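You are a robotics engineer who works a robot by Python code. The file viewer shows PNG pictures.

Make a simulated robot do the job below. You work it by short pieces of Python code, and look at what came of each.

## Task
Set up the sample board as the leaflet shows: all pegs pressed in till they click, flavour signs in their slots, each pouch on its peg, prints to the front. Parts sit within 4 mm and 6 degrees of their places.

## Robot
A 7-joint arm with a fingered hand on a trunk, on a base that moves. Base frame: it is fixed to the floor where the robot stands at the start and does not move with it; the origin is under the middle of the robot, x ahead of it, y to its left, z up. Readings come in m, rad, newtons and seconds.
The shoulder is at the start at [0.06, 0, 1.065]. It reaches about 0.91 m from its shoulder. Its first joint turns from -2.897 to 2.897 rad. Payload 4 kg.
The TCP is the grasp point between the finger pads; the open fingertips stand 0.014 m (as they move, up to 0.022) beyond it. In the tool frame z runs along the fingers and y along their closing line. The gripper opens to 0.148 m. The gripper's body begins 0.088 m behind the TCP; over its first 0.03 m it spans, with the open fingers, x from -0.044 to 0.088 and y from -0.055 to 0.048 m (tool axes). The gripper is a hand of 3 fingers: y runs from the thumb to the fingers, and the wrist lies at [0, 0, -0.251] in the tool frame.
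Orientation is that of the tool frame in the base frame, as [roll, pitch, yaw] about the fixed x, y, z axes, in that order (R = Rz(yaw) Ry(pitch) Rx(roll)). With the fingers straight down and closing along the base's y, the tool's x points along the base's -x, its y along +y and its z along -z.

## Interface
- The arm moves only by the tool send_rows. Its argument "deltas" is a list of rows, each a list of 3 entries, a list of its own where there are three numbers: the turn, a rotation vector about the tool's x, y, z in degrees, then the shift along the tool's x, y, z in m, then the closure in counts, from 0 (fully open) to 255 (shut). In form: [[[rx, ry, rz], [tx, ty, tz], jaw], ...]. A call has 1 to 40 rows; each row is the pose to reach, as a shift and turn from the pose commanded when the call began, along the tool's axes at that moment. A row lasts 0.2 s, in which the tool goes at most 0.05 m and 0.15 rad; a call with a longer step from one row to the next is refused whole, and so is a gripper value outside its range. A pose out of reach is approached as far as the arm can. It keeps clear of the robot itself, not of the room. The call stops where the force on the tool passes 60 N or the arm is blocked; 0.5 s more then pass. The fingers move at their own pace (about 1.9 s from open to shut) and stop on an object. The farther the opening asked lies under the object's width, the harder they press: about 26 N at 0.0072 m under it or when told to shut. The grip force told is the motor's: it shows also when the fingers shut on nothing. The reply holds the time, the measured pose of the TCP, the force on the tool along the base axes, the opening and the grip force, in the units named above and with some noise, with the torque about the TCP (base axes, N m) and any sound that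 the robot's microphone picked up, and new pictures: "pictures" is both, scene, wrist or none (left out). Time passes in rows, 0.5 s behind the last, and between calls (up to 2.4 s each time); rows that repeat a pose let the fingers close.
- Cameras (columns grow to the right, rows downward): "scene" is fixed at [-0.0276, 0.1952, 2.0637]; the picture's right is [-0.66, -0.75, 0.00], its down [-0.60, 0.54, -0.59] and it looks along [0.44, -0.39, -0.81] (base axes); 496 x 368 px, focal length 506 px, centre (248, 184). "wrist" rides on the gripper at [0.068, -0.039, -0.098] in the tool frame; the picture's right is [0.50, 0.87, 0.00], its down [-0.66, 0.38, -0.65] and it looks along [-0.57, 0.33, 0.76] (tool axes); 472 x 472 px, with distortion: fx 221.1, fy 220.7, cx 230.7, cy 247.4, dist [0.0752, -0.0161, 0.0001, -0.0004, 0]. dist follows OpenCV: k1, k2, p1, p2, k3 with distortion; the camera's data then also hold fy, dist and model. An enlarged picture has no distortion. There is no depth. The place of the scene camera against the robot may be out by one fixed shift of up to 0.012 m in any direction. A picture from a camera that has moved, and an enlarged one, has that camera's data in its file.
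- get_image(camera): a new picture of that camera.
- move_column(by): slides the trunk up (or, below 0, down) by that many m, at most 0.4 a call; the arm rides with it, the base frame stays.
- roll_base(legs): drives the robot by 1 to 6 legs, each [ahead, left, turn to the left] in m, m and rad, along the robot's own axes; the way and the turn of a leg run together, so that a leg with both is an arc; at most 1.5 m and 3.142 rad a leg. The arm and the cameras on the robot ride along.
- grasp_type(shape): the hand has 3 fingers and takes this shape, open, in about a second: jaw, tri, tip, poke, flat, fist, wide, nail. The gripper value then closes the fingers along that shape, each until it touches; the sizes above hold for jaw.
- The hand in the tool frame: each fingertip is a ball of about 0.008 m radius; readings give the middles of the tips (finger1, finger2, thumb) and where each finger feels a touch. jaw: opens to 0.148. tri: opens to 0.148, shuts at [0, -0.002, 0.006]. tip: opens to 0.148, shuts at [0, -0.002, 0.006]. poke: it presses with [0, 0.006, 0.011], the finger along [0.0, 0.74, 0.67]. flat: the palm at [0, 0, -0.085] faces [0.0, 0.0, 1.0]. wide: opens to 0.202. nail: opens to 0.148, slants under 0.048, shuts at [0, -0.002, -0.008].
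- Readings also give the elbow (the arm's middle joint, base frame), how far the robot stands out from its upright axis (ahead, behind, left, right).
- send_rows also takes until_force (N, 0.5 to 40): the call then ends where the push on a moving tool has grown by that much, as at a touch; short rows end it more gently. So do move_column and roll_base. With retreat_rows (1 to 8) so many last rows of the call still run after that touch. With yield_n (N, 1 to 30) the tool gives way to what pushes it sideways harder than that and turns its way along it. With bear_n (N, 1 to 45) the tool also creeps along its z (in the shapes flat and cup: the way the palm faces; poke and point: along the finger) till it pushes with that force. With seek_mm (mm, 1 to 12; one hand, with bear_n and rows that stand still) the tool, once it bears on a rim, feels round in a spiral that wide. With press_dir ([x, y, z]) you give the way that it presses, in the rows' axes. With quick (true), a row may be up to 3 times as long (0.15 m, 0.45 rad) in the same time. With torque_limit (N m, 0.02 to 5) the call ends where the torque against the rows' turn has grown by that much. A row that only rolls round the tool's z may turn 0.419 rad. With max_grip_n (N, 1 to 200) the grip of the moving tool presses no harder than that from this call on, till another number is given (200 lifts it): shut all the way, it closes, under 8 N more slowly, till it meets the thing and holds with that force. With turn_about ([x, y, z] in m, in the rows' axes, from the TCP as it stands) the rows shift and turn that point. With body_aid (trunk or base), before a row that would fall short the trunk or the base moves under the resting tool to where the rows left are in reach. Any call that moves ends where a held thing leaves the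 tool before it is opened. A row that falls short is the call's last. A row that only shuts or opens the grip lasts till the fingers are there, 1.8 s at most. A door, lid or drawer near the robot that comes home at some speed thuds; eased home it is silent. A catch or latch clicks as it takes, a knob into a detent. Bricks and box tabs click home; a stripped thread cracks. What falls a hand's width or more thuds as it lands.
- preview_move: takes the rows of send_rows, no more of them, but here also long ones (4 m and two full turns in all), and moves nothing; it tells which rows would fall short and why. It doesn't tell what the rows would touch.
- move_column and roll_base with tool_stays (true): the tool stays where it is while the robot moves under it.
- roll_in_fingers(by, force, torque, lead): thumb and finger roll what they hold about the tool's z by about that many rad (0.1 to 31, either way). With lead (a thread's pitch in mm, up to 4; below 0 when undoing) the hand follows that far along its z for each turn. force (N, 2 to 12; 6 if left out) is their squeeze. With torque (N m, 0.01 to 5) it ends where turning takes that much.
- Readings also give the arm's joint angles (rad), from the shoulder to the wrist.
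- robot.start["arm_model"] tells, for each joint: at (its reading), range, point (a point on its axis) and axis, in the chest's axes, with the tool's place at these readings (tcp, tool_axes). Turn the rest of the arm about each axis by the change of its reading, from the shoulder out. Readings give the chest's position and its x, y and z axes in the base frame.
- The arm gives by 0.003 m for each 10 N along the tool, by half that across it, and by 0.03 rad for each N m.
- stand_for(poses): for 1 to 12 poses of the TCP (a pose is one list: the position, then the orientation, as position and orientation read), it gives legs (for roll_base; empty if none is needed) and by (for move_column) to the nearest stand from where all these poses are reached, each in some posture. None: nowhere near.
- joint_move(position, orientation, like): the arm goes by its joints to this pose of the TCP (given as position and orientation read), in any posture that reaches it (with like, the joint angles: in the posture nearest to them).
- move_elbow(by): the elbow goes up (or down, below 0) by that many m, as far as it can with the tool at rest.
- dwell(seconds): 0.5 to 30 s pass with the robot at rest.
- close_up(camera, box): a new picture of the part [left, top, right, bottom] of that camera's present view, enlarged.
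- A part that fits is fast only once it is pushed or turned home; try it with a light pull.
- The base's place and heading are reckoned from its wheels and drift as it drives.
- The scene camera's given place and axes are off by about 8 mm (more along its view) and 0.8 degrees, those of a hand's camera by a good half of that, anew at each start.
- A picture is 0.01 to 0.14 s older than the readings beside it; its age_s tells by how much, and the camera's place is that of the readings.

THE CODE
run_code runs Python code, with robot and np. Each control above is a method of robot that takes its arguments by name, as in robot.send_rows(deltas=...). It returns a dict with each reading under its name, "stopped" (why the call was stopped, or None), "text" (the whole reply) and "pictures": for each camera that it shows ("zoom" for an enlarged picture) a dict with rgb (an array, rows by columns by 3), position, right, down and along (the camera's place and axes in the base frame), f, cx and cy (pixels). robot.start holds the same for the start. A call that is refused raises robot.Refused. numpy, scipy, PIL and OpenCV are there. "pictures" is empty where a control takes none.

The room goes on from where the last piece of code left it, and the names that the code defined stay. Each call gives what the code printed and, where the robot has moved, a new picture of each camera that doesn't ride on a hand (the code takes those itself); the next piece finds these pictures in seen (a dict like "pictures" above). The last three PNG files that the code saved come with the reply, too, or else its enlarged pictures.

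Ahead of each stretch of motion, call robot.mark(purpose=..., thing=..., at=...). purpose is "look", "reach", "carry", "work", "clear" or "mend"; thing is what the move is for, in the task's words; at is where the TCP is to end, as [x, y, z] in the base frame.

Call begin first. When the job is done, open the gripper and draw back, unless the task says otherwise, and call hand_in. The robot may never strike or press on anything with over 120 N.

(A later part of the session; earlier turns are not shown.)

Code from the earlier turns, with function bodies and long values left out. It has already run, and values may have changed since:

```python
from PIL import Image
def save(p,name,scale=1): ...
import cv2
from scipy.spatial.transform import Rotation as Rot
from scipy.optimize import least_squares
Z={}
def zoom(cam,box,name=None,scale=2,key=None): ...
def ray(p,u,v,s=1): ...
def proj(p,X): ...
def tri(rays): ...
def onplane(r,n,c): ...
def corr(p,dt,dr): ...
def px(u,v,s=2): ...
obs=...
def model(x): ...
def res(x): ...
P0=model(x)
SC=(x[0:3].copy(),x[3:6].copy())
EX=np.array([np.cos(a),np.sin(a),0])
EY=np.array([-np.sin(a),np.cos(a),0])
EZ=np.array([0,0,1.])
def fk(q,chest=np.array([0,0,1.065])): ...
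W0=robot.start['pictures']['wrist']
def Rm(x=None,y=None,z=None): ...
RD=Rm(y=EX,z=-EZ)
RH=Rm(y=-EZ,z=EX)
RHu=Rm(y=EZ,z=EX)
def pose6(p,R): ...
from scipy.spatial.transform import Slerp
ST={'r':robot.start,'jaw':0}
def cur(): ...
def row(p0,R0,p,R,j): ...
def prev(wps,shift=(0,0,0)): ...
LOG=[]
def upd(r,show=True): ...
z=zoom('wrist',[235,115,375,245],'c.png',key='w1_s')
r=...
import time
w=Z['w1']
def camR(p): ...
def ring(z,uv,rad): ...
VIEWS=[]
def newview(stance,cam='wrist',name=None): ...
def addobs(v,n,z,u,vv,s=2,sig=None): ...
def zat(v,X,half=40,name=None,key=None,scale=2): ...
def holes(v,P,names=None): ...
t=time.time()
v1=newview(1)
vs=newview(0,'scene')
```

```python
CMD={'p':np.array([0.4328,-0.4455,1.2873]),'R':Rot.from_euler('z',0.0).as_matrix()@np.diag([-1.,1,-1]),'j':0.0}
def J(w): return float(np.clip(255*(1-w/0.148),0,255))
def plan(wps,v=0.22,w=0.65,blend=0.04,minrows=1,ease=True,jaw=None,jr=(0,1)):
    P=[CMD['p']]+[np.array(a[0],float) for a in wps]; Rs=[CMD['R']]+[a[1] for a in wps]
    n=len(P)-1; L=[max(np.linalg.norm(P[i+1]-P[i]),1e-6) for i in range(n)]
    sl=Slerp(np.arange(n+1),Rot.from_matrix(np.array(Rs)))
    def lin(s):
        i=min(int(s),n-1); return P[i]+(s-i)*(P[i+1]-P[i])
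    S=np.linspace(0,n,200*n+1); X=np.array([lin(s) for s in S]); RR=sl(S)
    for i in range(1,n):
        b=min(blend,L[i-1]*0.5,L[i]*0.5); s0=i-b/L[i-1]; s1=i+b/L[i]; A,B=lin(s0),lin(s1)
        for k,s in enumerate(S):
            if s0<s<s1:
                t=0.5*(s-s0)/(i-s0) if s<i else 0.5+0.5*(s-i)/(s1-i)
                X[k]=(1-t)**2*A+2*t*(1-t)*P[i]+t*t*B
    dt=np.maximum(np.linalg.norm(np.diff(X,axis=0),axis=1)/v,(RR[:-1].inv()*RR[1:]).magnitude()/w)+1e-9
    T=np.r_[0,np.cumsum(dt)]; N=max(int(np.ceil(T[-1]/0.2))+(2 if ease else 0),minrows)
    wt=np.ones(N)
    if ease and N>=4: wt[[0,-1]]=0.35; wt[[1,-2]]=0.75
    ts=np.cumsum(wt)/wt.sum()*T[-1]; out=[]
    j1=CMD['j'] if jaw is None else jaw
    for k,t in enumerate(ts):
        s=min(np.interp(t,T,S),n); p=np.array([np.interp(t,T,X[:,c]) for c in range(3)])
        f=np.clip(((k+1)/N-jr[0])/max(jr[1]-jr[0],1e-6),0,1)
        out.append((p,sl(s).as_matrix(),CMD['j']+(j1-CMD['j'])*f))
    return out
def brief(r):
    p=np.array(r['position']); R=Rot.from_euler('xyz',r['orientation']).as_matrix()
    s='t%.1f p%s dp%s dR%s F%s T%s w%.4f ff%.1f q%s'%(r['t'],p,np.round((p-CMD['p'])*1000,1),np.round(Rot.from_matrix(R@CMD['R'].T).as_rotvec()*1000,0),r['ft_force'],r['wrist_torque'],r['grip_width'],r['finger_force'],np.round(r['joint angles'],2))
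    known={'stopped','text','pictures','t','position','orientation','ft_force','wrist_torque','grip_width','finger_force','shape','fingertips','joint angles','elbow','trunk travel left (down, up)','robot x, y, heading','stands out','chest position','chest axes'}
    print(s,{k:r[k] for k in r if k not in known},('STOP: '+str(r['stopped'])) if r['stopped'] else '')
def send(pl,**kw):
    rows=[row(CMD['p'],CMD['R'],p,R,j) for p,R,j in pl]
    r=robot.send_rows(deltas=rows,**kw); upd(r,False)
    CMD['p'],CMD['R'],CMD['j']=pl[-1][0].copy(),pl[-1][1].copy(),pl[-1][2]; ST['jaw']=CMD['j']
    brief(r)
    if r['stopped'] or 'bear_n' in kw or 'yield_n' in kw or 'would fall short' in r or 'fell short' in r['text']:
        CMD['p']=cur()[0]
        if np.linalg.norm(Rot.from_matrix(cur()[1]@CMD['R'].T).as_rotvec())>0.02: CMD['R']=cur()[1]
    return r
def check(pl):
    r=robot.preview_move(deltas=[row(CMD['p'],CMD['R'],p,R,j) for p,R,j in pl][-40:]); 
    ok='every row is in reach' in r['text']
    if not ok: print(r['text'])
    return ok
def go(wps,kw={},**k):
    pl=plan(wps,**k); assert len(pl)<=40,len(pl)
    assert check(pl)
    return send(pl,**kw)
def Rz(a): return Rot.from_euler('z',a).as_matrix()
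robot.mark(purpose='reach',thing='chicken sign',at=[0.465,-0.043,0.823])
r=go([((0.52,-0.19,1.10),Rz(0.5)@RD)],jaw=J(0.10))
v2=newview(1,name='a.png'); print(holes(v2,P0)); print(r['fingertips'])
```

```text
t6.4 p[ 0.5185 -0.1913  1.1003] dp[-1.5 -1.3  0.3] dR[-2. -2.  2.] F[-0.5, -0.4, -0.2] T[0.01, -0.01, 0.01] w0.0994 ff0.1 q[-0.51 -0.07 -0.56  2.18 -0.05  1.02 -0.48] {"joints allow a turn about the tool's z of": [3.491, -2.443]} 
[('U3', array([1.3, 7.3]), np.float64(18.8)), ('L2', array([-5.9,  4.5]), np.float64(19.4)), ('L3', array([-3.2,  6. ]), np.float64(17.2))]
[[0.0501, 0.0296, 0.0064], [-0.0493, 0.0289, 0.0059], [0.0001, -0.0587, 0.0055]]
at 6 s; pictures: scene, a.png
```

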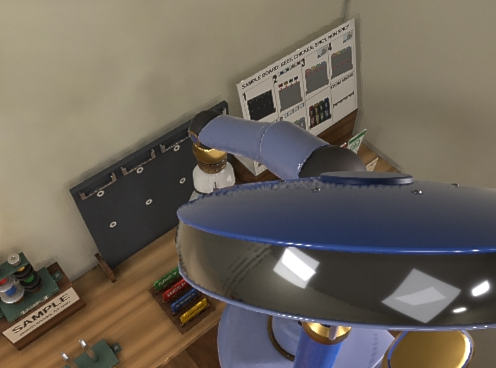

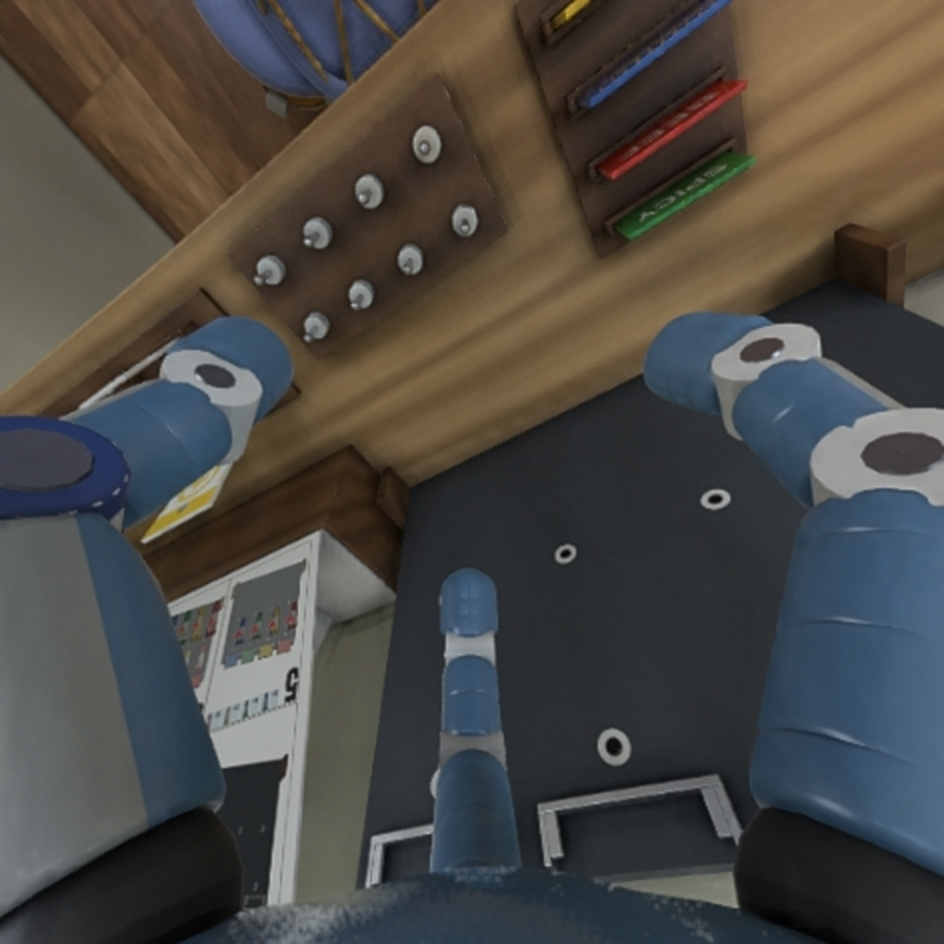

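```python
z=zoom('wrist',[110,40,260,190],'a.png',key='w2_p'); z=zoom('wrist',[260,0,390,130],'b.png',key='w2_s'); z=zoom('wrist',[260,340,380,450],'c.png',key='w2_b')
```

```text
at 6 s; pictures: a.png, b.png, c.png
```

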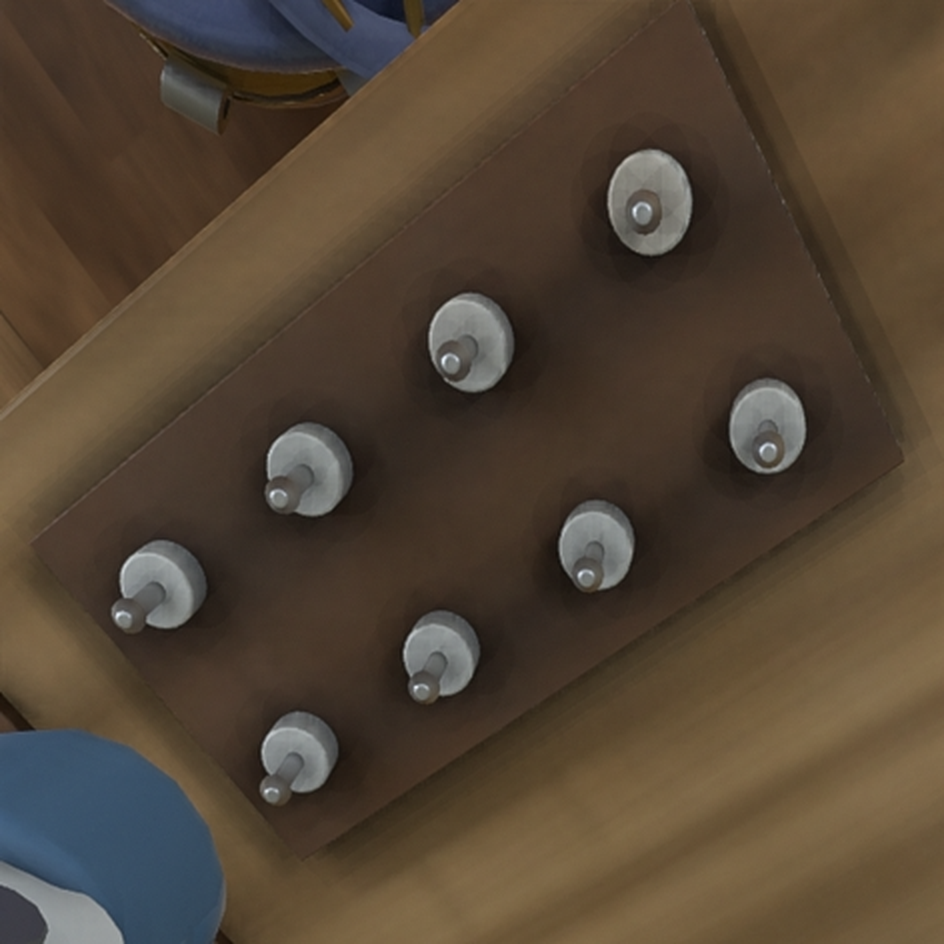

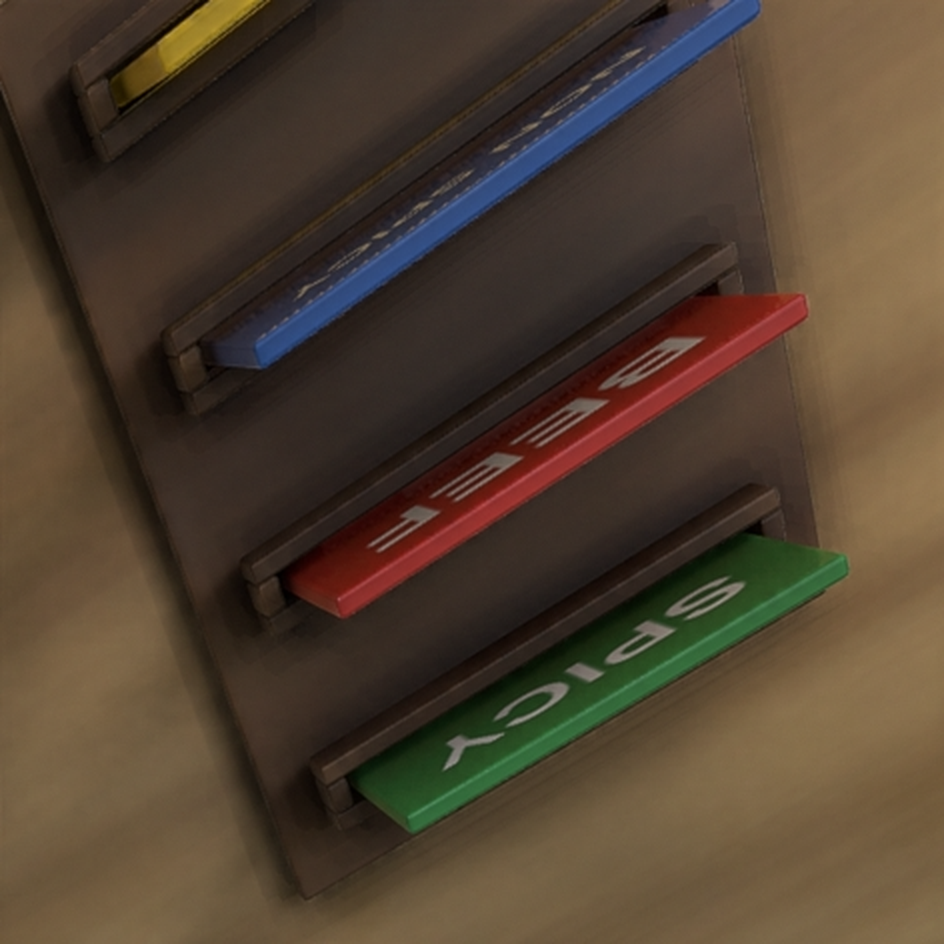

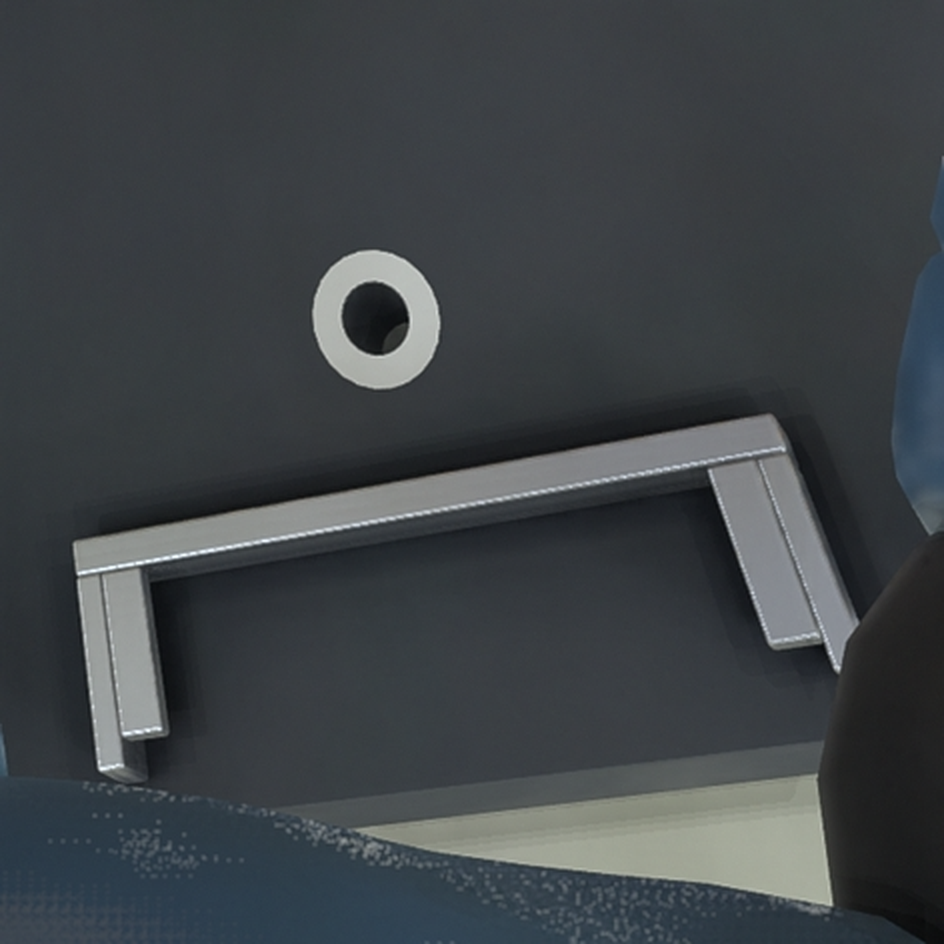

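```python
for i,uv in enumerate([(769,449),(588,574),(424,688),(275,790),(644,212),(454,360),(282,495),(128,615)]): addobs(v2,'peg%d'%i,Z['w2_p'],*uv)
for n,uv in {'sg0':(846,564),'sg1':(411,825),'sg2':(806,305),'sg3':(340,607),'sg5':(261,358)}.items(): addobs(v2,n,Z['w2_s'],*uv,sig=2.5)
r=go([((0.468,-0.05,0.93),RD),((0.466,-0.043,0.875),RD)],jaw=J(0.032))
v3=newview(1,name='a.png'); print(holes(v3,P0)); print(r['fingertips'])
z=zoom('wrist',[140,130,340,330],'b.png',key='w3_s')
```

```text
t8.8 p[ 0.4659 -0.042   0.8745] dp[-0.1  1.  -0.5] dR[ 2. -4.  4.] F[0.6, 0.0, -0.1] T[0.0, -0.01, 0.03] w0.0314 ff0.2 q[-0.64  0.47 -0.2   2.47  0.4   0.22  0.11] {"joints allow a turn about the tool's z of": [3.665, -4.712]} 
[]
[[0.0141, 0.0082, 0.0014], [-0.0128, 0.0074, 0.0019], [-0.0008, -0.0177, 0.0024]]
at 9 s; pictures: scene, a.png, b.png
```

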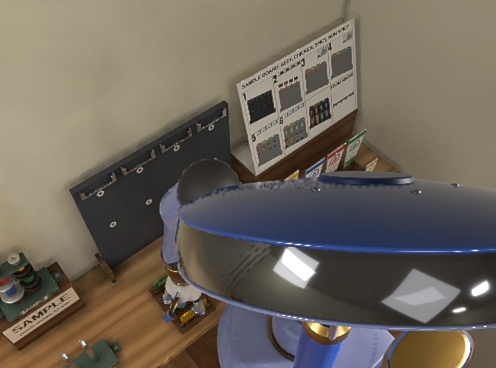

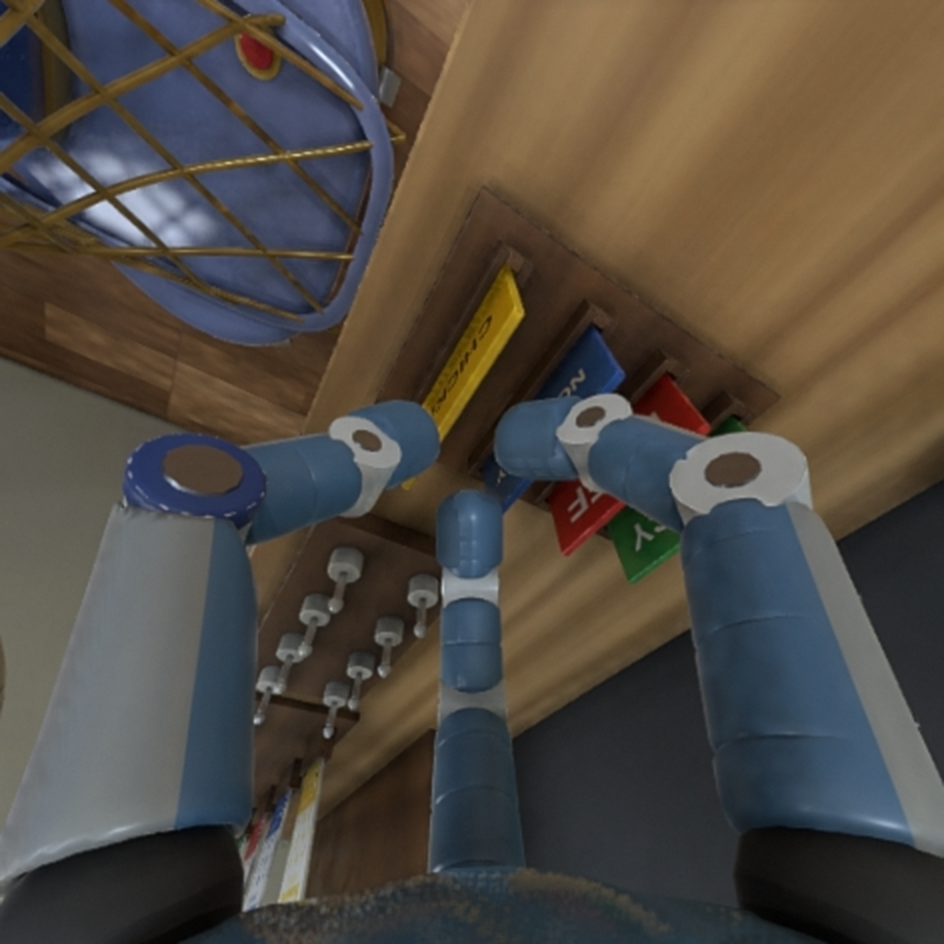

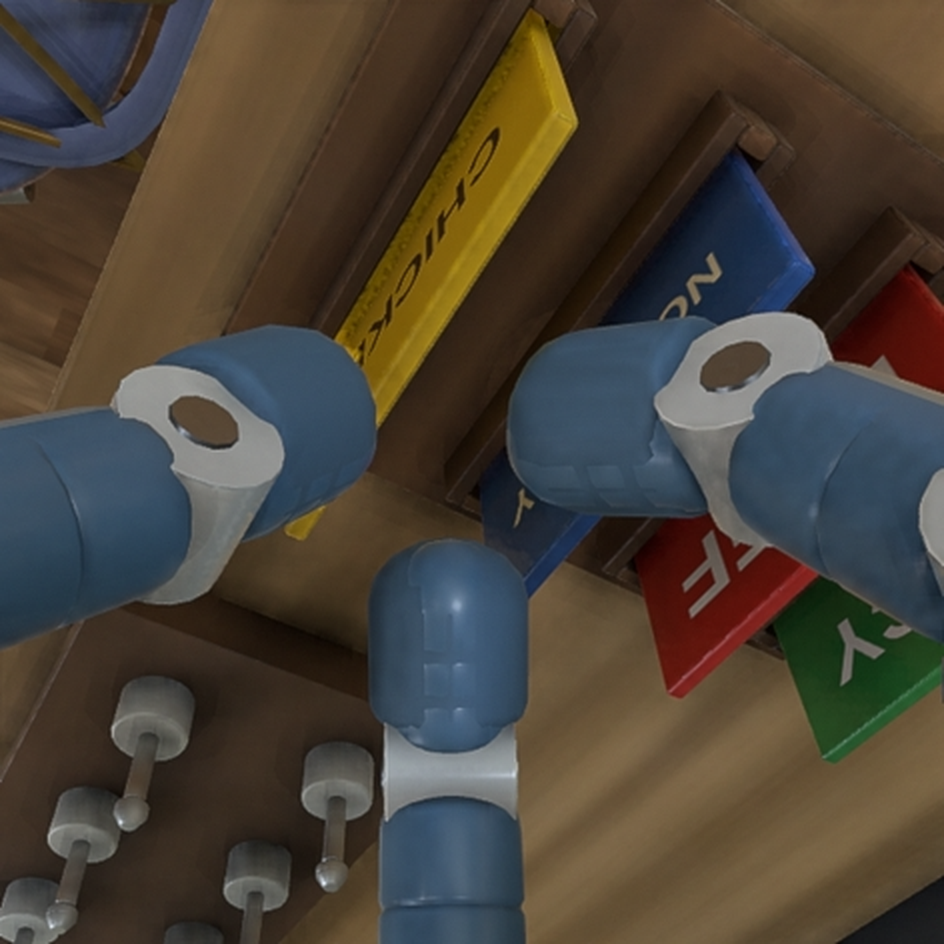

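```python
z=zoom('wrist',[110,260,240,390],'a.png',key='w3_p')
p,R=cur(); z=Z['w3_s']; tips=np.array(r['fingertips'])
im=cv2.resize(np.asarray(z['rgb']).astype(np.uint8),None,fx=2,fy=2,interpolation=cv2.INTER_CUBIC)
for t in tips:
    X=p+R@t; u=proj(z,X)*2; d=(X-z['position'])@z['along']; cv2.circle(im,tuple(u.astype(int)),int(2*z['f']*0.008/d),(255,255,0),1)
Image.fromarray(im).save('b.png')
print(R.T@(v3['pos']-p), R.T@v3['R'])
print(v2['tool'][1].T@(v2['pos']-v2['tool'][0]),v1['tool'][1].T@(v1['pos']-v1['tool'][0]))
```

```text
[ 0.0676 -0.0386 -0.0989] [[ 0.4989 -0.6541 -0.5686]
 [ 0.8667  0.3766  0.3272]
 [ 0.0001 -0.656   0.7548]]
[ 0.0673 -0.0369 -0.0975] [ 0.0664 -0.0397 -0.0982]
at 9 s; pictures: a.png, b.png
```

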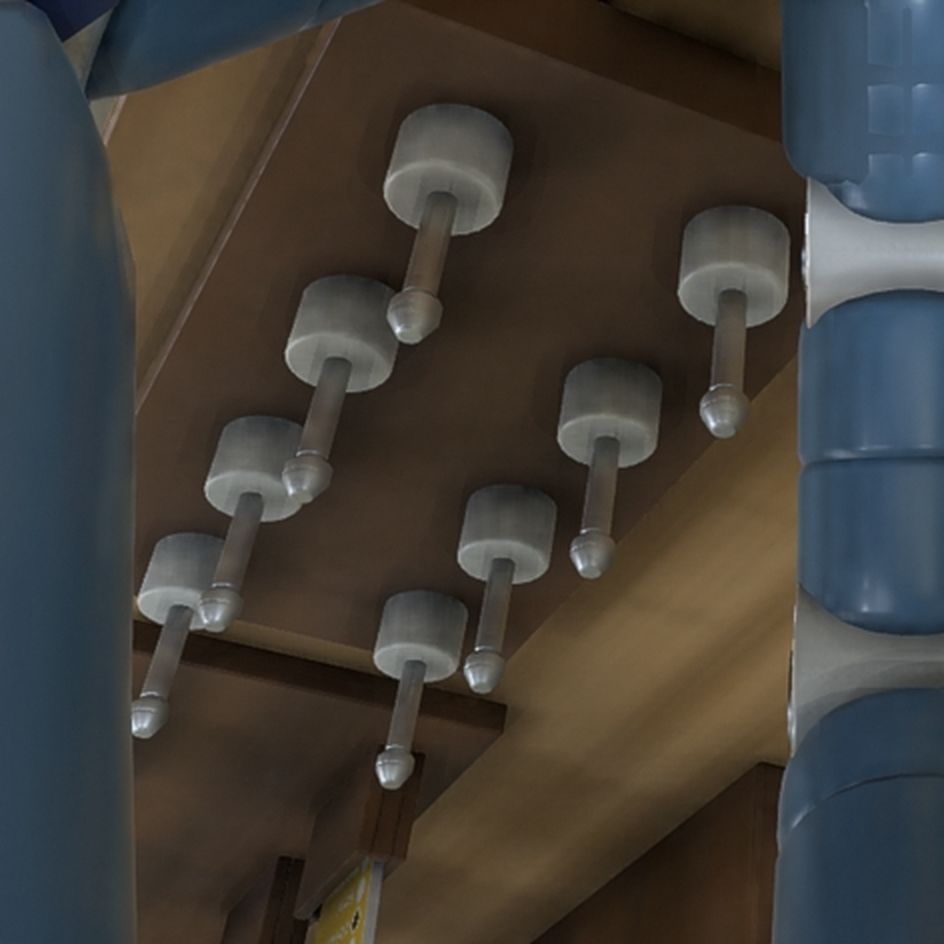

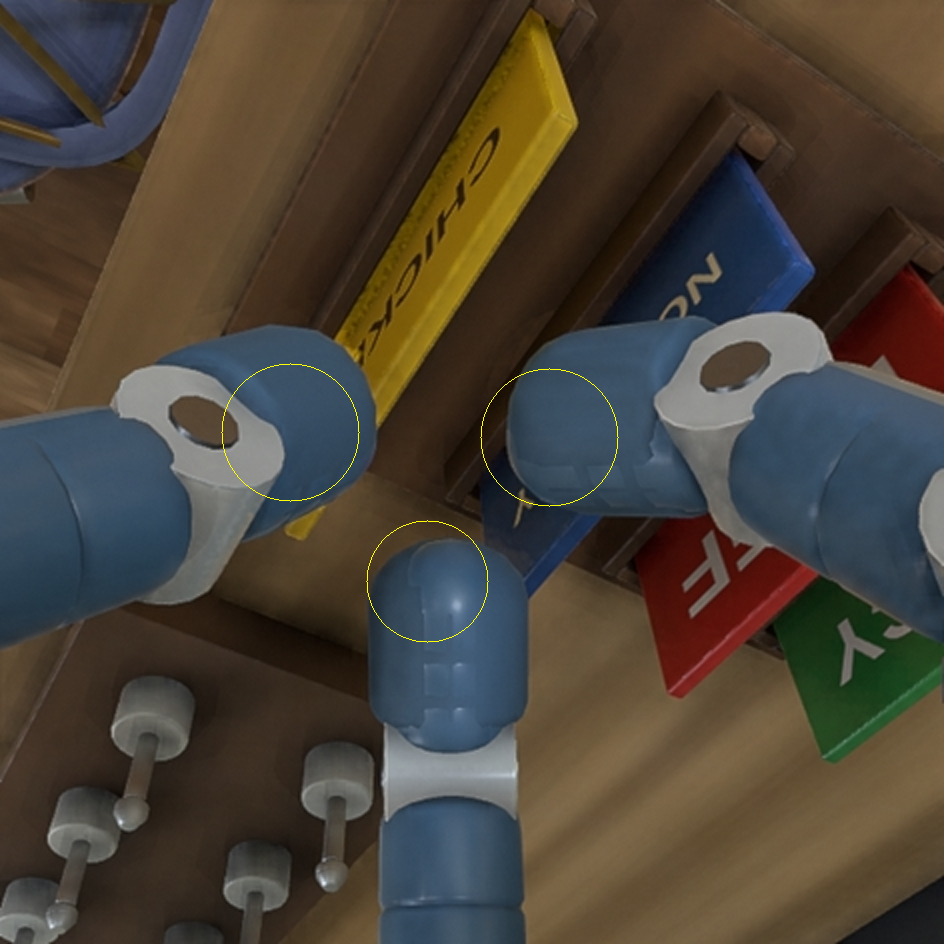

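```python
for n,uv in {'peg4':(414,311),'peg5':(307,474),'peg6':(219,605),'peg7':(149,714),'peg0':(724,408),'peg1':(593,550),'peg2':(484,669),'peg3':(395,765)}.items(): addobs(v3,n,Z['w3_p'],*uv,sig=2.5)
for n,uv in {'sg6':(569,120),'sg7':(295,536),'sg4':(807,269),'sg3':(676,694),'sg1':(829,758)}.items(): addobs(v3,n,Z['w3_s'],*uv,sig=2)
for i,uv in enumerate([(638,846),(514,772),(709,782),(582,706),(786,715),(657,634),(867,645),(735,559)]): addobs(v1,'sg%d'%i,Z['w1_s'],*uv,sig=2.5)
v0=dict(cam='wrist',stance=0,pos=np.array(W0['position']),R=camR(W0),obs={},pic=W0); 
vs['pos']=np.array(Z['s_bl']['position']); vs['R']=camR(Z['s_bl'])
for n,k,uv in obs:
    if n in('YL','rk0','rk1','gs'): continue
    addobs(vs if Z[k]['cam']=='scene' else v0,n,Z[k],*(uv*2+0.5),sig=3 if n[:2]=='sg' else 1.5)
VIEWS.insert(0,v0)
REF=1
def rz2(X,s): return X@Rz(s[2]).T+np.array([s[0],s[1],0])
def structure(x):
    P={}; c=x[0:3]; a=x[3]; ey=np.array([-np.sin(a),np.cos(a),0]);ex=np.array([np.cos(a),np.sin(a),0])
    for i in range(4):
        P['U%d'%(i+1)]=c-ey*x[4]*i; P['L%d'%(i+1)]=c-ey*x[4]*i-np.array([0,0,x[5]])
    c=x[6:9]; a=x[9]; ey=np.array([-np.sin(a),np.cos(a),0]);ex=np.array([np.cos(a),np.sin(a),0])
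    for i in range(8): P['peg%d'%i]=c-ey*x[10]*(i%4)-ex*x[10]*(i//4)
    return P
BA={'s':np.r_[0.722,-0.004,1.10,-0.032,0.108,0.135,0.513,-0.18,0.826,-0.032,0.05],'m':np.zeros(6),'sc':np.zeros(6),'st':{},'free':{k:P0[k].copy() for k in P0 if k[:2]=='sg'}}
SIGP,SIGR=0.0005,0.0008
def campose(v,m=None,st=None,sc=None):
    m=BA['m'] if m is None else m; sc=BA['sc'] if sc is None else sc
    if v['cam']=='scene': return v['pos']+sc[:3],Rot.from_rotvec(sc[3:]).as_matrix()@v['R']
    p=v['pos']+v['R']@m[:3]; R=v['R']@Rot.from_rotvec(m[3:]).as_matrix()
    if v['stance']!=REF:
        s=(BA['st'] if st is None else st).get(v['stance'],np.zeros(3)); p=rz2(p,s); R=Rz(s[2])@R
    return p,R
def bundle(verbose=True):
    V=[v for v in VIEWS if v['obs']]; sts=sorted({v['stance'] for v in V if v['cam']=='wrist' and v['stance']!=REF})
    cnt={}
    for v in V:
        for n in v['obs']: cnt[n]=cnt.get(n,0)+1
    fr=[n for n in BA['free'] if cnt.get(n,0)>=2]
    x0=np.r_[BA['s'],BA['m'],BA['sc'],np.concatenate([BA['st'].get(s,np.zeros(3)) for s in sts]),np.concatenate([BA['free'][n] for n in fr]),np.zeros(6*len(V))]
    def unpack(x):
        i=23; st={s:x[i+3*k:i+3*k+3] for k,s in enumerate(sts)}; i+=3*len(sts)
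        P=structure(x[:11]); P.update({n:x[i+3*k:i+3*k+3] for k,n in enumerate(fr)}); i+=3*len(fr)
        return P,x[11:17],x[17:23],st,x[i:].reshape(-1,6)
    def f(x,det=False):
        P,m,sc,st,e=unpack(x); out=[];D=[]
        for v,ee in zip(V,e):
            p,R=campose(v,m,st,sc); p=p+ee[:3]; R=Rot.from_rotvec(ee[3:]).as_matrix()@R
            ns=[n for n in v['obs'] if n in P]
            if not ns: D.append({}); continue
            d=(np.array([P[n] for n in ns])-p)@R; o=np.array([v['obs'][n] for n in ns])
            sg=np.hypot(o[:,2],np.array([0.0003 if n[:3]=='peg' else 0.00005 for n in ns])/d[:,2])
            rr=(d[:,:2]/d[:,2:]-o[:,:2])/sg[:,None]; out.append(rr.ravel()); D.append({n:np.round(a,1) for n,a in zip(ns,rr) if np.abs(a).max()>3})
        if det: return D
        out+= [m[:3]/0.003,m[3:]/0.006,sc[:3]/0.01,sc[3:]/0.01,(e[:,:3]/SIGP).ravel(),(e[:,3:]/SIGR).ravel()]+[st[s]/np.array([0.006,0.006,0.008]) for s in sts]
        return np.concatenate(out)
    s=least_squares(f,x0,x_scale=1e-3,loss='soft_l1',f_scale=3); P,m,sc,st,e=unpack(s.x)
    BA.update(s=s.x[:11].copy(),m=m.copy(),sc=sc.copy(),st={k:a.copy() for k,a in st.items()}); BA['free'].update({n:P[n].copy() for n in fr}); BA['P']=P
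    for v,ee in zip(V,e): v['e']=ee.copy()
    C=np.linalg.inv(s.jac.T@s.jac); sd=np.sqrt(np.diag(C))
    if verbose:
        print('cost',round(s.cost,1),'n',len(s.fun)); print('s',BA['s'],'\n sd',sd[:11]); print('m',m*1000,'sd',sd[11:17]*1000); print('st',st); print('e',np.round(e[-6:]*1000,1)); print([d for d in f(s.x,True) if d])
    return P
P=bundle()
for i in range(8): print(i,P['sg%d'%i])
```

```text
cost 22.7 n 241
s [ 0.7249 -0.0107  1.1031 -0.039   0.108   0.1351  0.5128 -0.1846  0.832  -0.0384  0.05  ] 
 sd [0.0011 0.0009 0.003  0.0035 0.0002 0.0003 0.0008 0.0008 0.0031 0.0037 0.0001]
m [-2.8516  2.6914  1.6826  4.9951 -0.0013  8.2741] sd [1.27   2.1059 2.3202 1.1149 2.3528 2.682 ]
st {0: array([-0.0002,  0.0014,  0.    ])}
e [[-0.   0.   0.3  0.1 -0.3 -0. ]
 [ 0.1  0.  -0.  -0.1 -0.2 -0.2]
 [ 0.  -0.  -0.  -0.  -0.1 -0. ]
 [-0.1  0.2 -0.1  0.3  0.1 -0.1]
 [-0.1 -0.2 -0.2  0.3 -0.   0.1]]
[]
0 [ 0.5849 -0.0131  0.8378]
1 [ 0.5819 -0.0913  0.8386]
2 [ 0.5447 -0.0119  0.8389]
3 [ 0.5419 -0.0897  0.8388]
4 [ 0.5047 -0.0103  0.8396]
5 [ 0.502  -0.0884  0.8401]
6 [ 0.4651 -0.0088  0.8396]
7 [ 0.4622 -0.0867  0.8392]
at 9 s; pictures: none, as the robot has not moved
```

```python
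def cz(v,z):
    p,R=campose(v); e=v.get('e',np.zeros(6)); p=p+e[:3]; R=Rot.from_rotvec(e[3:]).as_matrix()@R
    q=dict(z); q.update(position=p,right=R[:,0],down=R[:,1],along=R[:,2]); return q
def rr(v,z,u,vv,s=2):
    if isinstance(z,str): z=Z[z]
    return ray(cz(v,z),u/s,vv/s)
def setaxes():
    global EX,EY,RD,RH,RHu,B
    a=BA['s'][3]; EX=np.array([np.cos(a),np.sin(a),0]); EY=np.array([-np.sin(a),np.cos(a),0]); RD=Rm(y=EX,z=-EZ); RH=Rm(y=-EZ,z=EX); RHu=Rm(y=EZ,z=EX); B=np.c_[EX,EY,EZ]
setaxes()
def rel(X,n='U3'): return np.round((X-BA['P'][n])@B*1000,1)
X,e=tri([rr(v2,'w2_b',74,541),rr(v0,'w_bt',155,390),rr(vs,'s_br',472,316)]); print(rel(X),e)
X2,e=tri([rr(v2,'w2_b',774,414),rr(v0,'w_bt',479,458),rr(v1,'w1_b',497,633),rr(vs,'s_br',247,448)]); print(rel(X2),e)
c=(EX@X+EX@X2)/2
for n,uv in dict(botR=(74,541),botL=(774,414),floorR=(76,576),floorL=(788,452),railRtopO=(98,772),railRtopI=(123,768),lipRtopO=(120,738),lipRtopI=(165,734),lipLtopI=(770,646),lipLtopO=(820,639),railRbotI=(103,573),railLbotI=(760,458),lipRbotI=(143,567),lipLbotI=(709,466)).items(): print(n,rel(onplane(rr(v2,'w2_b',*uv),EX,c)))
cB=EX@P['U3']
for n,uv in dict(railback=(147,779),top1=(500,778),top2=(800,742),floorback=(400,540)).items(): print(n,rel(onplane(rr(v2,'w2_b',*uv),EX,cB)))
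zz=zoom('scene',[70,165,125,215],'a.png',key='s_slot1')
```

```text
[ -8.  -43.5  21.2] [0.2, 0.2, 0.1]
[-8.1 43.6 21.5] [0.5, 0.3, 0.4, 0.7]
botR [ -8.  -43.7  21. ]
botL [-8.  44.  21.1]
floorR [ -8.  -43.9  24.8]
floorL [-8. 44. 25.]
railRtopO [ -8.  -43.9  44.9]
railRtopI [ -8.  -40.6  44.8]
lipRtopO [ -8.  -40.6  41.9]
lipRtopI [ -8.  -34.7  42.2]
lipLtopI [-8.  35.1 41.9]
lipLtopO [-8.  40.2 41.9]
railRbotI [ -8.  -40.2  25. ]
railLbotI [-8.  40.9 25.1]
lipRbotI [ -8.  -34.6  25.1]
lipLbotI [-8.  35.3 25. ]
railback [  0.  -41.   44.6]
top1 [-0.   1.5 48.6]
top2 [ 0.  33.9 48.7]
floorback [-0.  -3.6 24.8]
at 9 s; pictures: a.png
```

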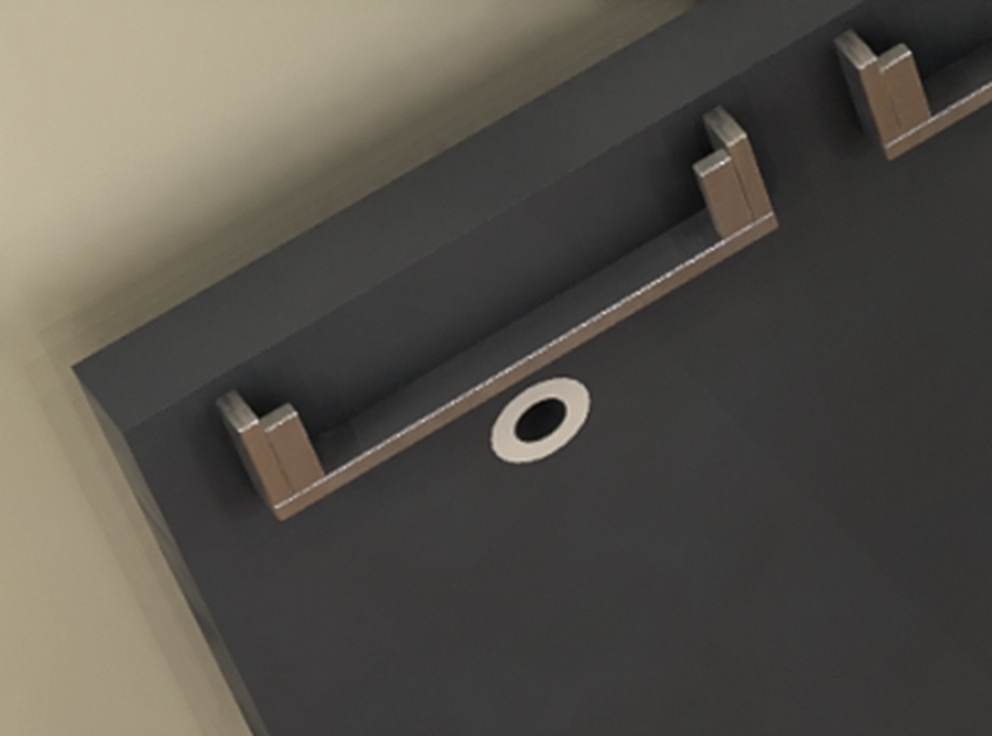

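```python
def hold(j,n=1): return [(CMD['p'].copy(),CMD['R'].copy(),j)]*n
def tail(pl,j,n=1): return pl+[(pl[-1][0],pl[-1][1],j)]*n
SG={'spicy':(0,1),'beef':(2,3),'nonspicy':(4,5),'chicken':(6,7)}
def signtop(n): a,b=SG[n]; return (BA['P']['sg%d'%a]+BA['P']['sg%d'%b])/2
g=signtop('chicken')+EX*0.0033-EZ*0.008; print(g)
robot.mark(purpose='reach',thing='chicken sign',at=list(map(float,g)))
pl=plan([(g+EZ*0.028,RD),(g,RD)],v=0.06,jaw=J(0.044),jr=(0,0.3),blend=0.008)
assert check(pl); r=send(pl,until_force=6); print(r['fingertips'])
v4=newview(1); z=zoom('wrist',[140,110,340,310],'a.png',key='w4')
```

```text
[ 0.4669 -0.0478  0.8314]
t11.1 p[ 0.4669 -0.0479  0.8301] dp[-0.  -0.1 -1.3] dR[-0. -3.  1.] F[0.1, 0.0, 0.1] T[0.02, 0.02, -0.01] w0.0442 ff0.0 q[-0.5   0.62 -0.06  2.45  0.44  0.07  0.06] {"joints allow a turn about the tool's z of": [3.84, -4.712]} 
[[0.0259, 0.0154, 0.0059], [-0.0261, 0.0152, 0.0061], [0.0001, -0.0294, 0.0062]]
at 11 s; pictures: scene, a.png
```

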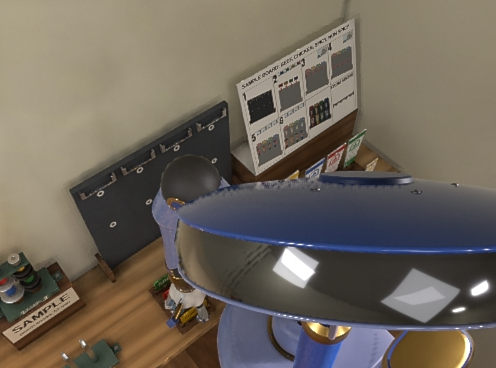

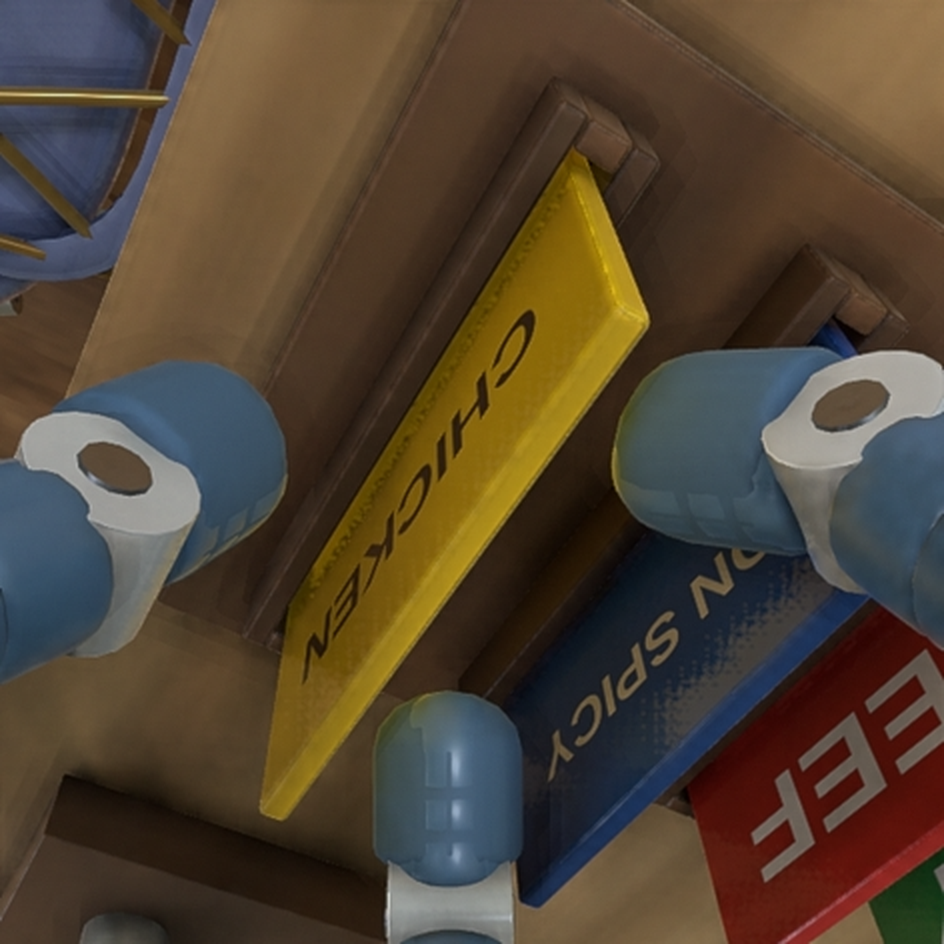

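```python
for n,uv in {'sg6':(637,320),'sg7':(273,817),'sg5':(531,903)}.items(): addobs(v4,n,Z['w4'],*uv,sig=2.5)
robot.mark(purpose='reach',thing='chicken sign',at=list(map(float,g+EZ*0.002)))
pl=[(g+EZ*0.002,RD,J(0.03)),(g+EZ*0.002,RD,255)]
r=send(pl,max_grip_n=15); print(r['fingertips'])
v5=newview(1); z=zoom('wrist',[140,110,340,310],'a.png',key='w5')
```

```text
t13.1 p[ 0.4669 -0.0483  0.833 ] dp[-0.  -0.5 -0.4] dR[-0. -5.  1.] F[-0.5, 1.0, -0.4] T[-0.01, 0.0, 0.0] w0.0055 ff8.9 q[-0.5   0.61 -0.06  2.45  0.44  0.08  0.06] {'touch': [[0.0076, -0.0016, 0.0068], None, [-0.0002, -0.0055, 0.0072]], "joints allow a turn about the tool's z of": [3.84, -4.712]} 
[[0.0068, 0.0052, 0.0067], [-0.0124, 0.007, 0.0061], [-0.0004, -0.0131, 0.0068]]
at 13 s; pictures: scene, a.png
```

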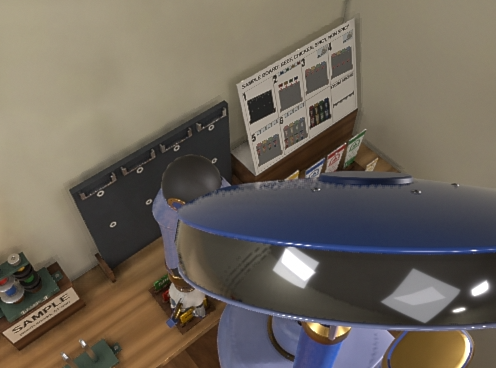

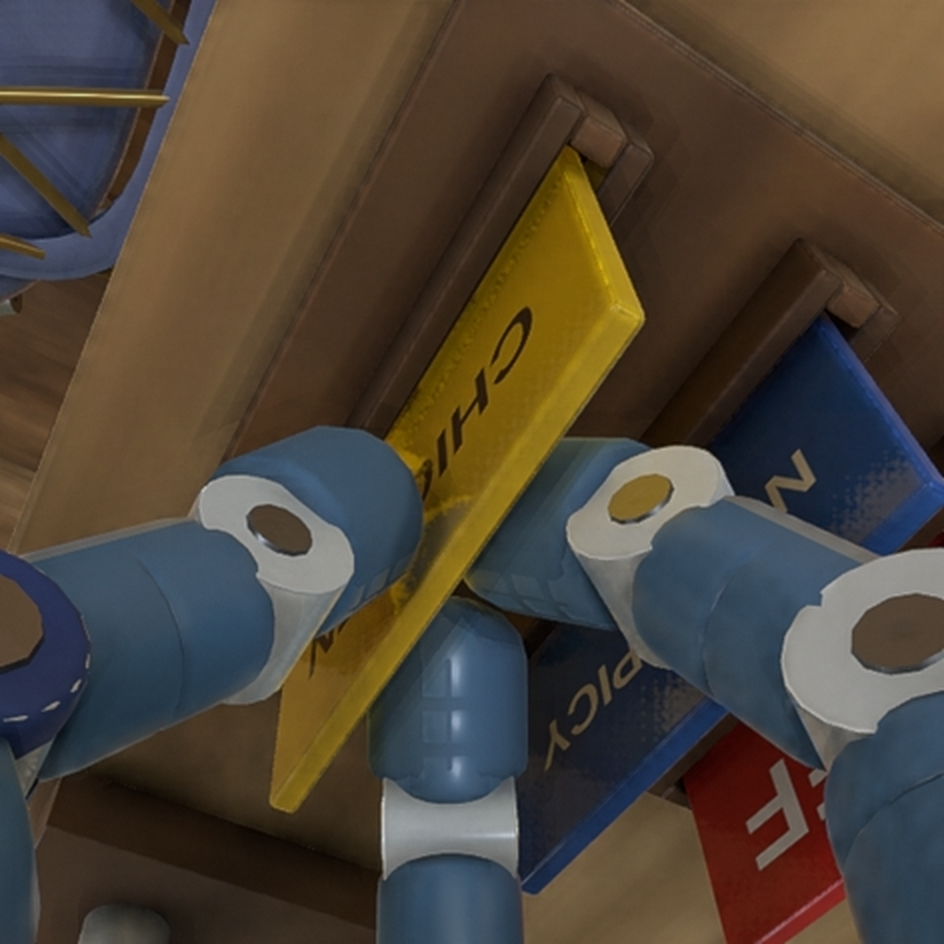

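```python
robot.mark(purpose='carry',thing='chicken sign',at=list(map(float,P['U2']+EZ*0.07)))
r=go([(CMD['p']+EZ*0.035,RD)],v=0.06); print(r['fingertips'])
v6=newview(1); z=zoom('wrist',[140,110,340,310],'a.png',key='w6')
```

```text
t14.6 p[ 0.4673 -0.0467  0.8673] dp[ 0.4  1.1 -1.1] dR[-0. -5.  1.] F[0.5, -0.8, 0.6] T[0.01, 0.02, -0.04] w0.0055 ff14.5 q[-0.6   0.49 -0.17  2.47  0.41  0.2   0.09] {'touch': [[0.0031, 0.0006, 0.0058], [-0.0041, 0.0006, 0.004], [0.0006, -0.005, 0.005]], "joints allow a turn about the tool's z of": [3.665, -4.712]} 
[[0.0046, 0.0043, 0.0057], [-0.0058, 0.0037, 0.0043], [0.0003, -0.0104, 0.006]]
at 15 s; pictures: scene, a.png
```

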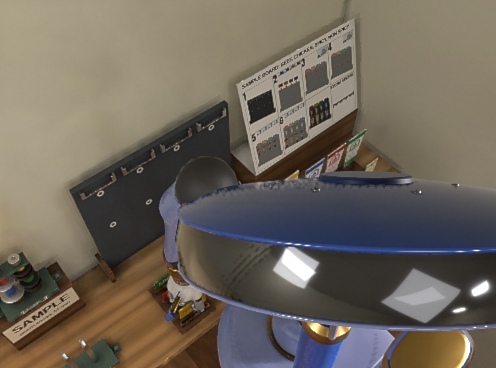

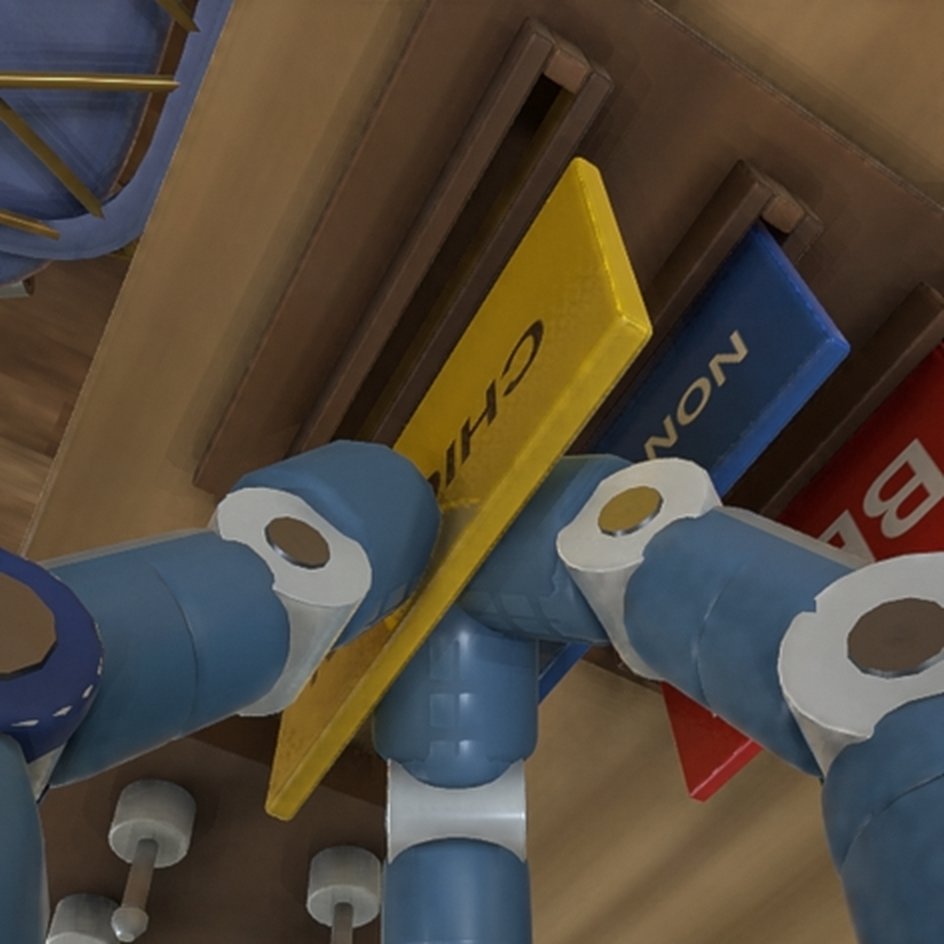

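```python
P=bundle(); setaxes()
MOUNT_P=np.array([0.068,-0.039,-0.098]); 
for v in (v2,v3,v4,v5,v6): print(v['tool'][1].T@(v['pos']-v['tool'][0]), Rot.from_matrix(v['tool'][1].T@v['R']).as_rotvec())
MOUNT_R=Rot.from_matrix(np.array([v['tool'][1].T@v['R'] for v in (v1,v2,v3,v4,v5,v6)])).mean().as_matrix(); print(MOUNT_R)
def toolcam(z):
    q=dict(z); R=MOUNT_R@Rot.from_rotvec(BA['m'][3:]).as_matrix(); q.update(position=MOUNT_P+MOUNT_R@BA['m'][:3],right=R[:,0],down=R[:,1],along=R[:,2]); return q
def fitsign(z,c,H=0.05,show=True):
    # corners named: T/B top,bottom; N/F near(+x tool),far; f/b front(-y),back
    q=toolcam(z)
    def pts(x):
        R=Rot.from_rotvec(x[3:6]).as_matrix()
        return {k:x[:3]+R@np.array([0.039*(1 if k[1]=='N' else -1),0.002*(1 if k[2]=='b' else -1),0 if k[0]=='T' else H]) for k in c}
    def f(x):
        p=pts(x); R=Rot.from_rotvec(x[3:6]).as_matrix()
        return np.r_[np.concatenate([(proj(q,p[k])*2-np.array(c[k]))/2.0 for k in c]),((np.array([0,-0.0022,0.005])-x[:3])@R[:,1])/0.001]
    s=least_squares(f,np.array([0,-0.002,-0.006,0,0,0.]),x_scale=1e-3); x=s.x; R=Rot.from_rotvec(x[3:6]).as_matrix()
    if show: print('H',H,'top',x[:3]*1000,'rot deg',np.degrees(x[3:]),'bottom',(x[:3]+R[:,2]*H)*1000,'cost',round(s.cost,2))
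    return x[:3]+R[:,2]*H,R
cs=dict(TNf=(622,316),TNb=(653,332),TFf=(265,808),TFb=(290,822),BNf=(576,155),BNb=(597,164))
for H in (0.046,0.048,0.05,0.052): fitsign(Z['w6'],cs,H)
zs=zoom('scene',[0,230,130,368]); 
print('wall',onplane(rr(vs,zs,400,265),EZ,0.785),onplane(rr(vs,zs,500,195),EZ,0.785))
S0=robot.start['pictures']['scene']
print('leaflet TL',tri([rr(vs,S0,237,84,1),rr(v1,v1['pic'],327,661)]),'BL',tri([rr(vs,S0,256,176,1),rr(v1,v1['pic'],408,402)]))
```

```text
cost 26.1 n 253
s [ 0.7243 -0.01    1.1027 -0.0376  0.1081  0.1353  0.5121 -0.1845  0.8314 -0.0371  0.0501] 
 sd [0.0011 0.0008 0.003  0.0034 0.0002 0.0003 0.0007 0.0008 0.0031 0.0036 0.0001]
m [-2.9482  2.2267  1.3485  5.2112  0.7545  7.2048] sd [1.2393 2.0661 2.288  1.1078 2.2891 2.5891]
st {0: array([-0.0005,  0.0014,  0.    ])}
e [[-0.   0.   0.3  0.2 -0.3 -0. ]
 [ 0.2  0.   0.1  0.  -0.3 -0.2]
 [ 0.  -0.  -0.  -0.  -0.1 -0. ]
 [-0.2  0.1 -0.2  0.3  0.3 -0.1]
 [-0.6 -0.4 -0.5  0.3  0.2 -0. ]
 [ 0.7  0.2  0.2 -0.  -0.2  0.2]]
[]
[ 0.0673 -0.0369 -0.0975] [-0.6457 -0.3741  1.0012]
[ 0.0676 -0.0386 -0.0989] [-0.6476 -0.3746  1.0017]
[ 0.0675 -0.0395 -0.0986] [-0.6448 -0.3736  1.002 ]
[ 0.0679 -0.0396 -0.099 ] [-0.6452 -0.3727  1.0015]
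[ 0.0669 -0.0395 -0.0989] [-0.6443 -0.3708  1.0031]
[[ 0.4993 -0.6555 -0.5666]
 [ 0.8664  0.3777  0.3265]
 [-0.     -0.654   0.7565]]
H 0.046 top [ 0.3734 -4.0308 -7.8641] rot deg [-0.5287  1.1385 -0.237 ] bottom [ 1.2882 -3.6083 38.1248] cost 13.38
H 0.048 top [ 0.1773 -3.8619 -7.4382] rot deg [-1.0361  0.7618 -0.0837] bottom [ 0.8161 -2.9945 40.5497] cost 12.07
H 0.05 top [-0.0018 -3.7066 -7.0463] rot deg [-1.5107  0.4104  0.0557] bottom [ 0.3556 -2.3883 42.935 ] cost 10.96
H 0.052 top [-0.166  -3.5634 -6.6847] rot deg [-1.9555  0.0818  0.1828] bottom [-0.0946 -1.7889 45.285 ] cost 10.03
wall [0.7661 0.1339 0.785 ] [0.7662 0.074  0.785 ]
leaflet TL (array([ 0.7015, -0.4161,  1.2064]), [1.3, 1.3]) BL (array([ 0.6234, -0.4114,  0.9154]), [0.3, 0.3])
at 15 s; pictures: 101_zoom.png
```

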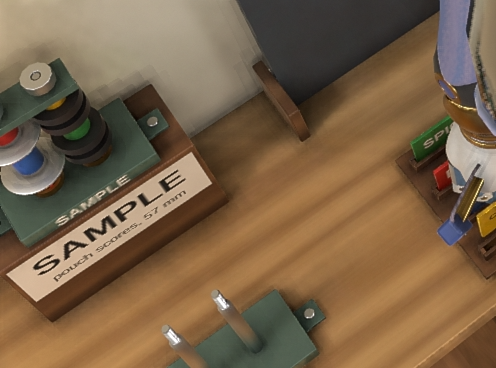

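```python
print('floor junction',[onplane(rr(vs,S0,*uv,1),EZ,0.0) for uv in [(415,329),(454,367)]], [onplane(rr(v0,W0,*uv),EZ,0.0) for uv in [(174,2),(158,150)]])
z=zoom('scene',[310,0,390,60],'a.png',key='s_c'); z=zoom('scene',[360,130,440,200],'b.png',key='s_c2'); save(Z['w1_p'],'c.png',2)
```

```text
floor junction [array([ 0.0969, -0.8391,  0.    ]), array([-0.1026, -0.8277,  0.    ])] [array([ 0.3778, -0.8478,  0.    ]), array([ 0.6333, -0.8537,  0.    ])]
at 15 s; pictures: a.png, b.png, c.png
```

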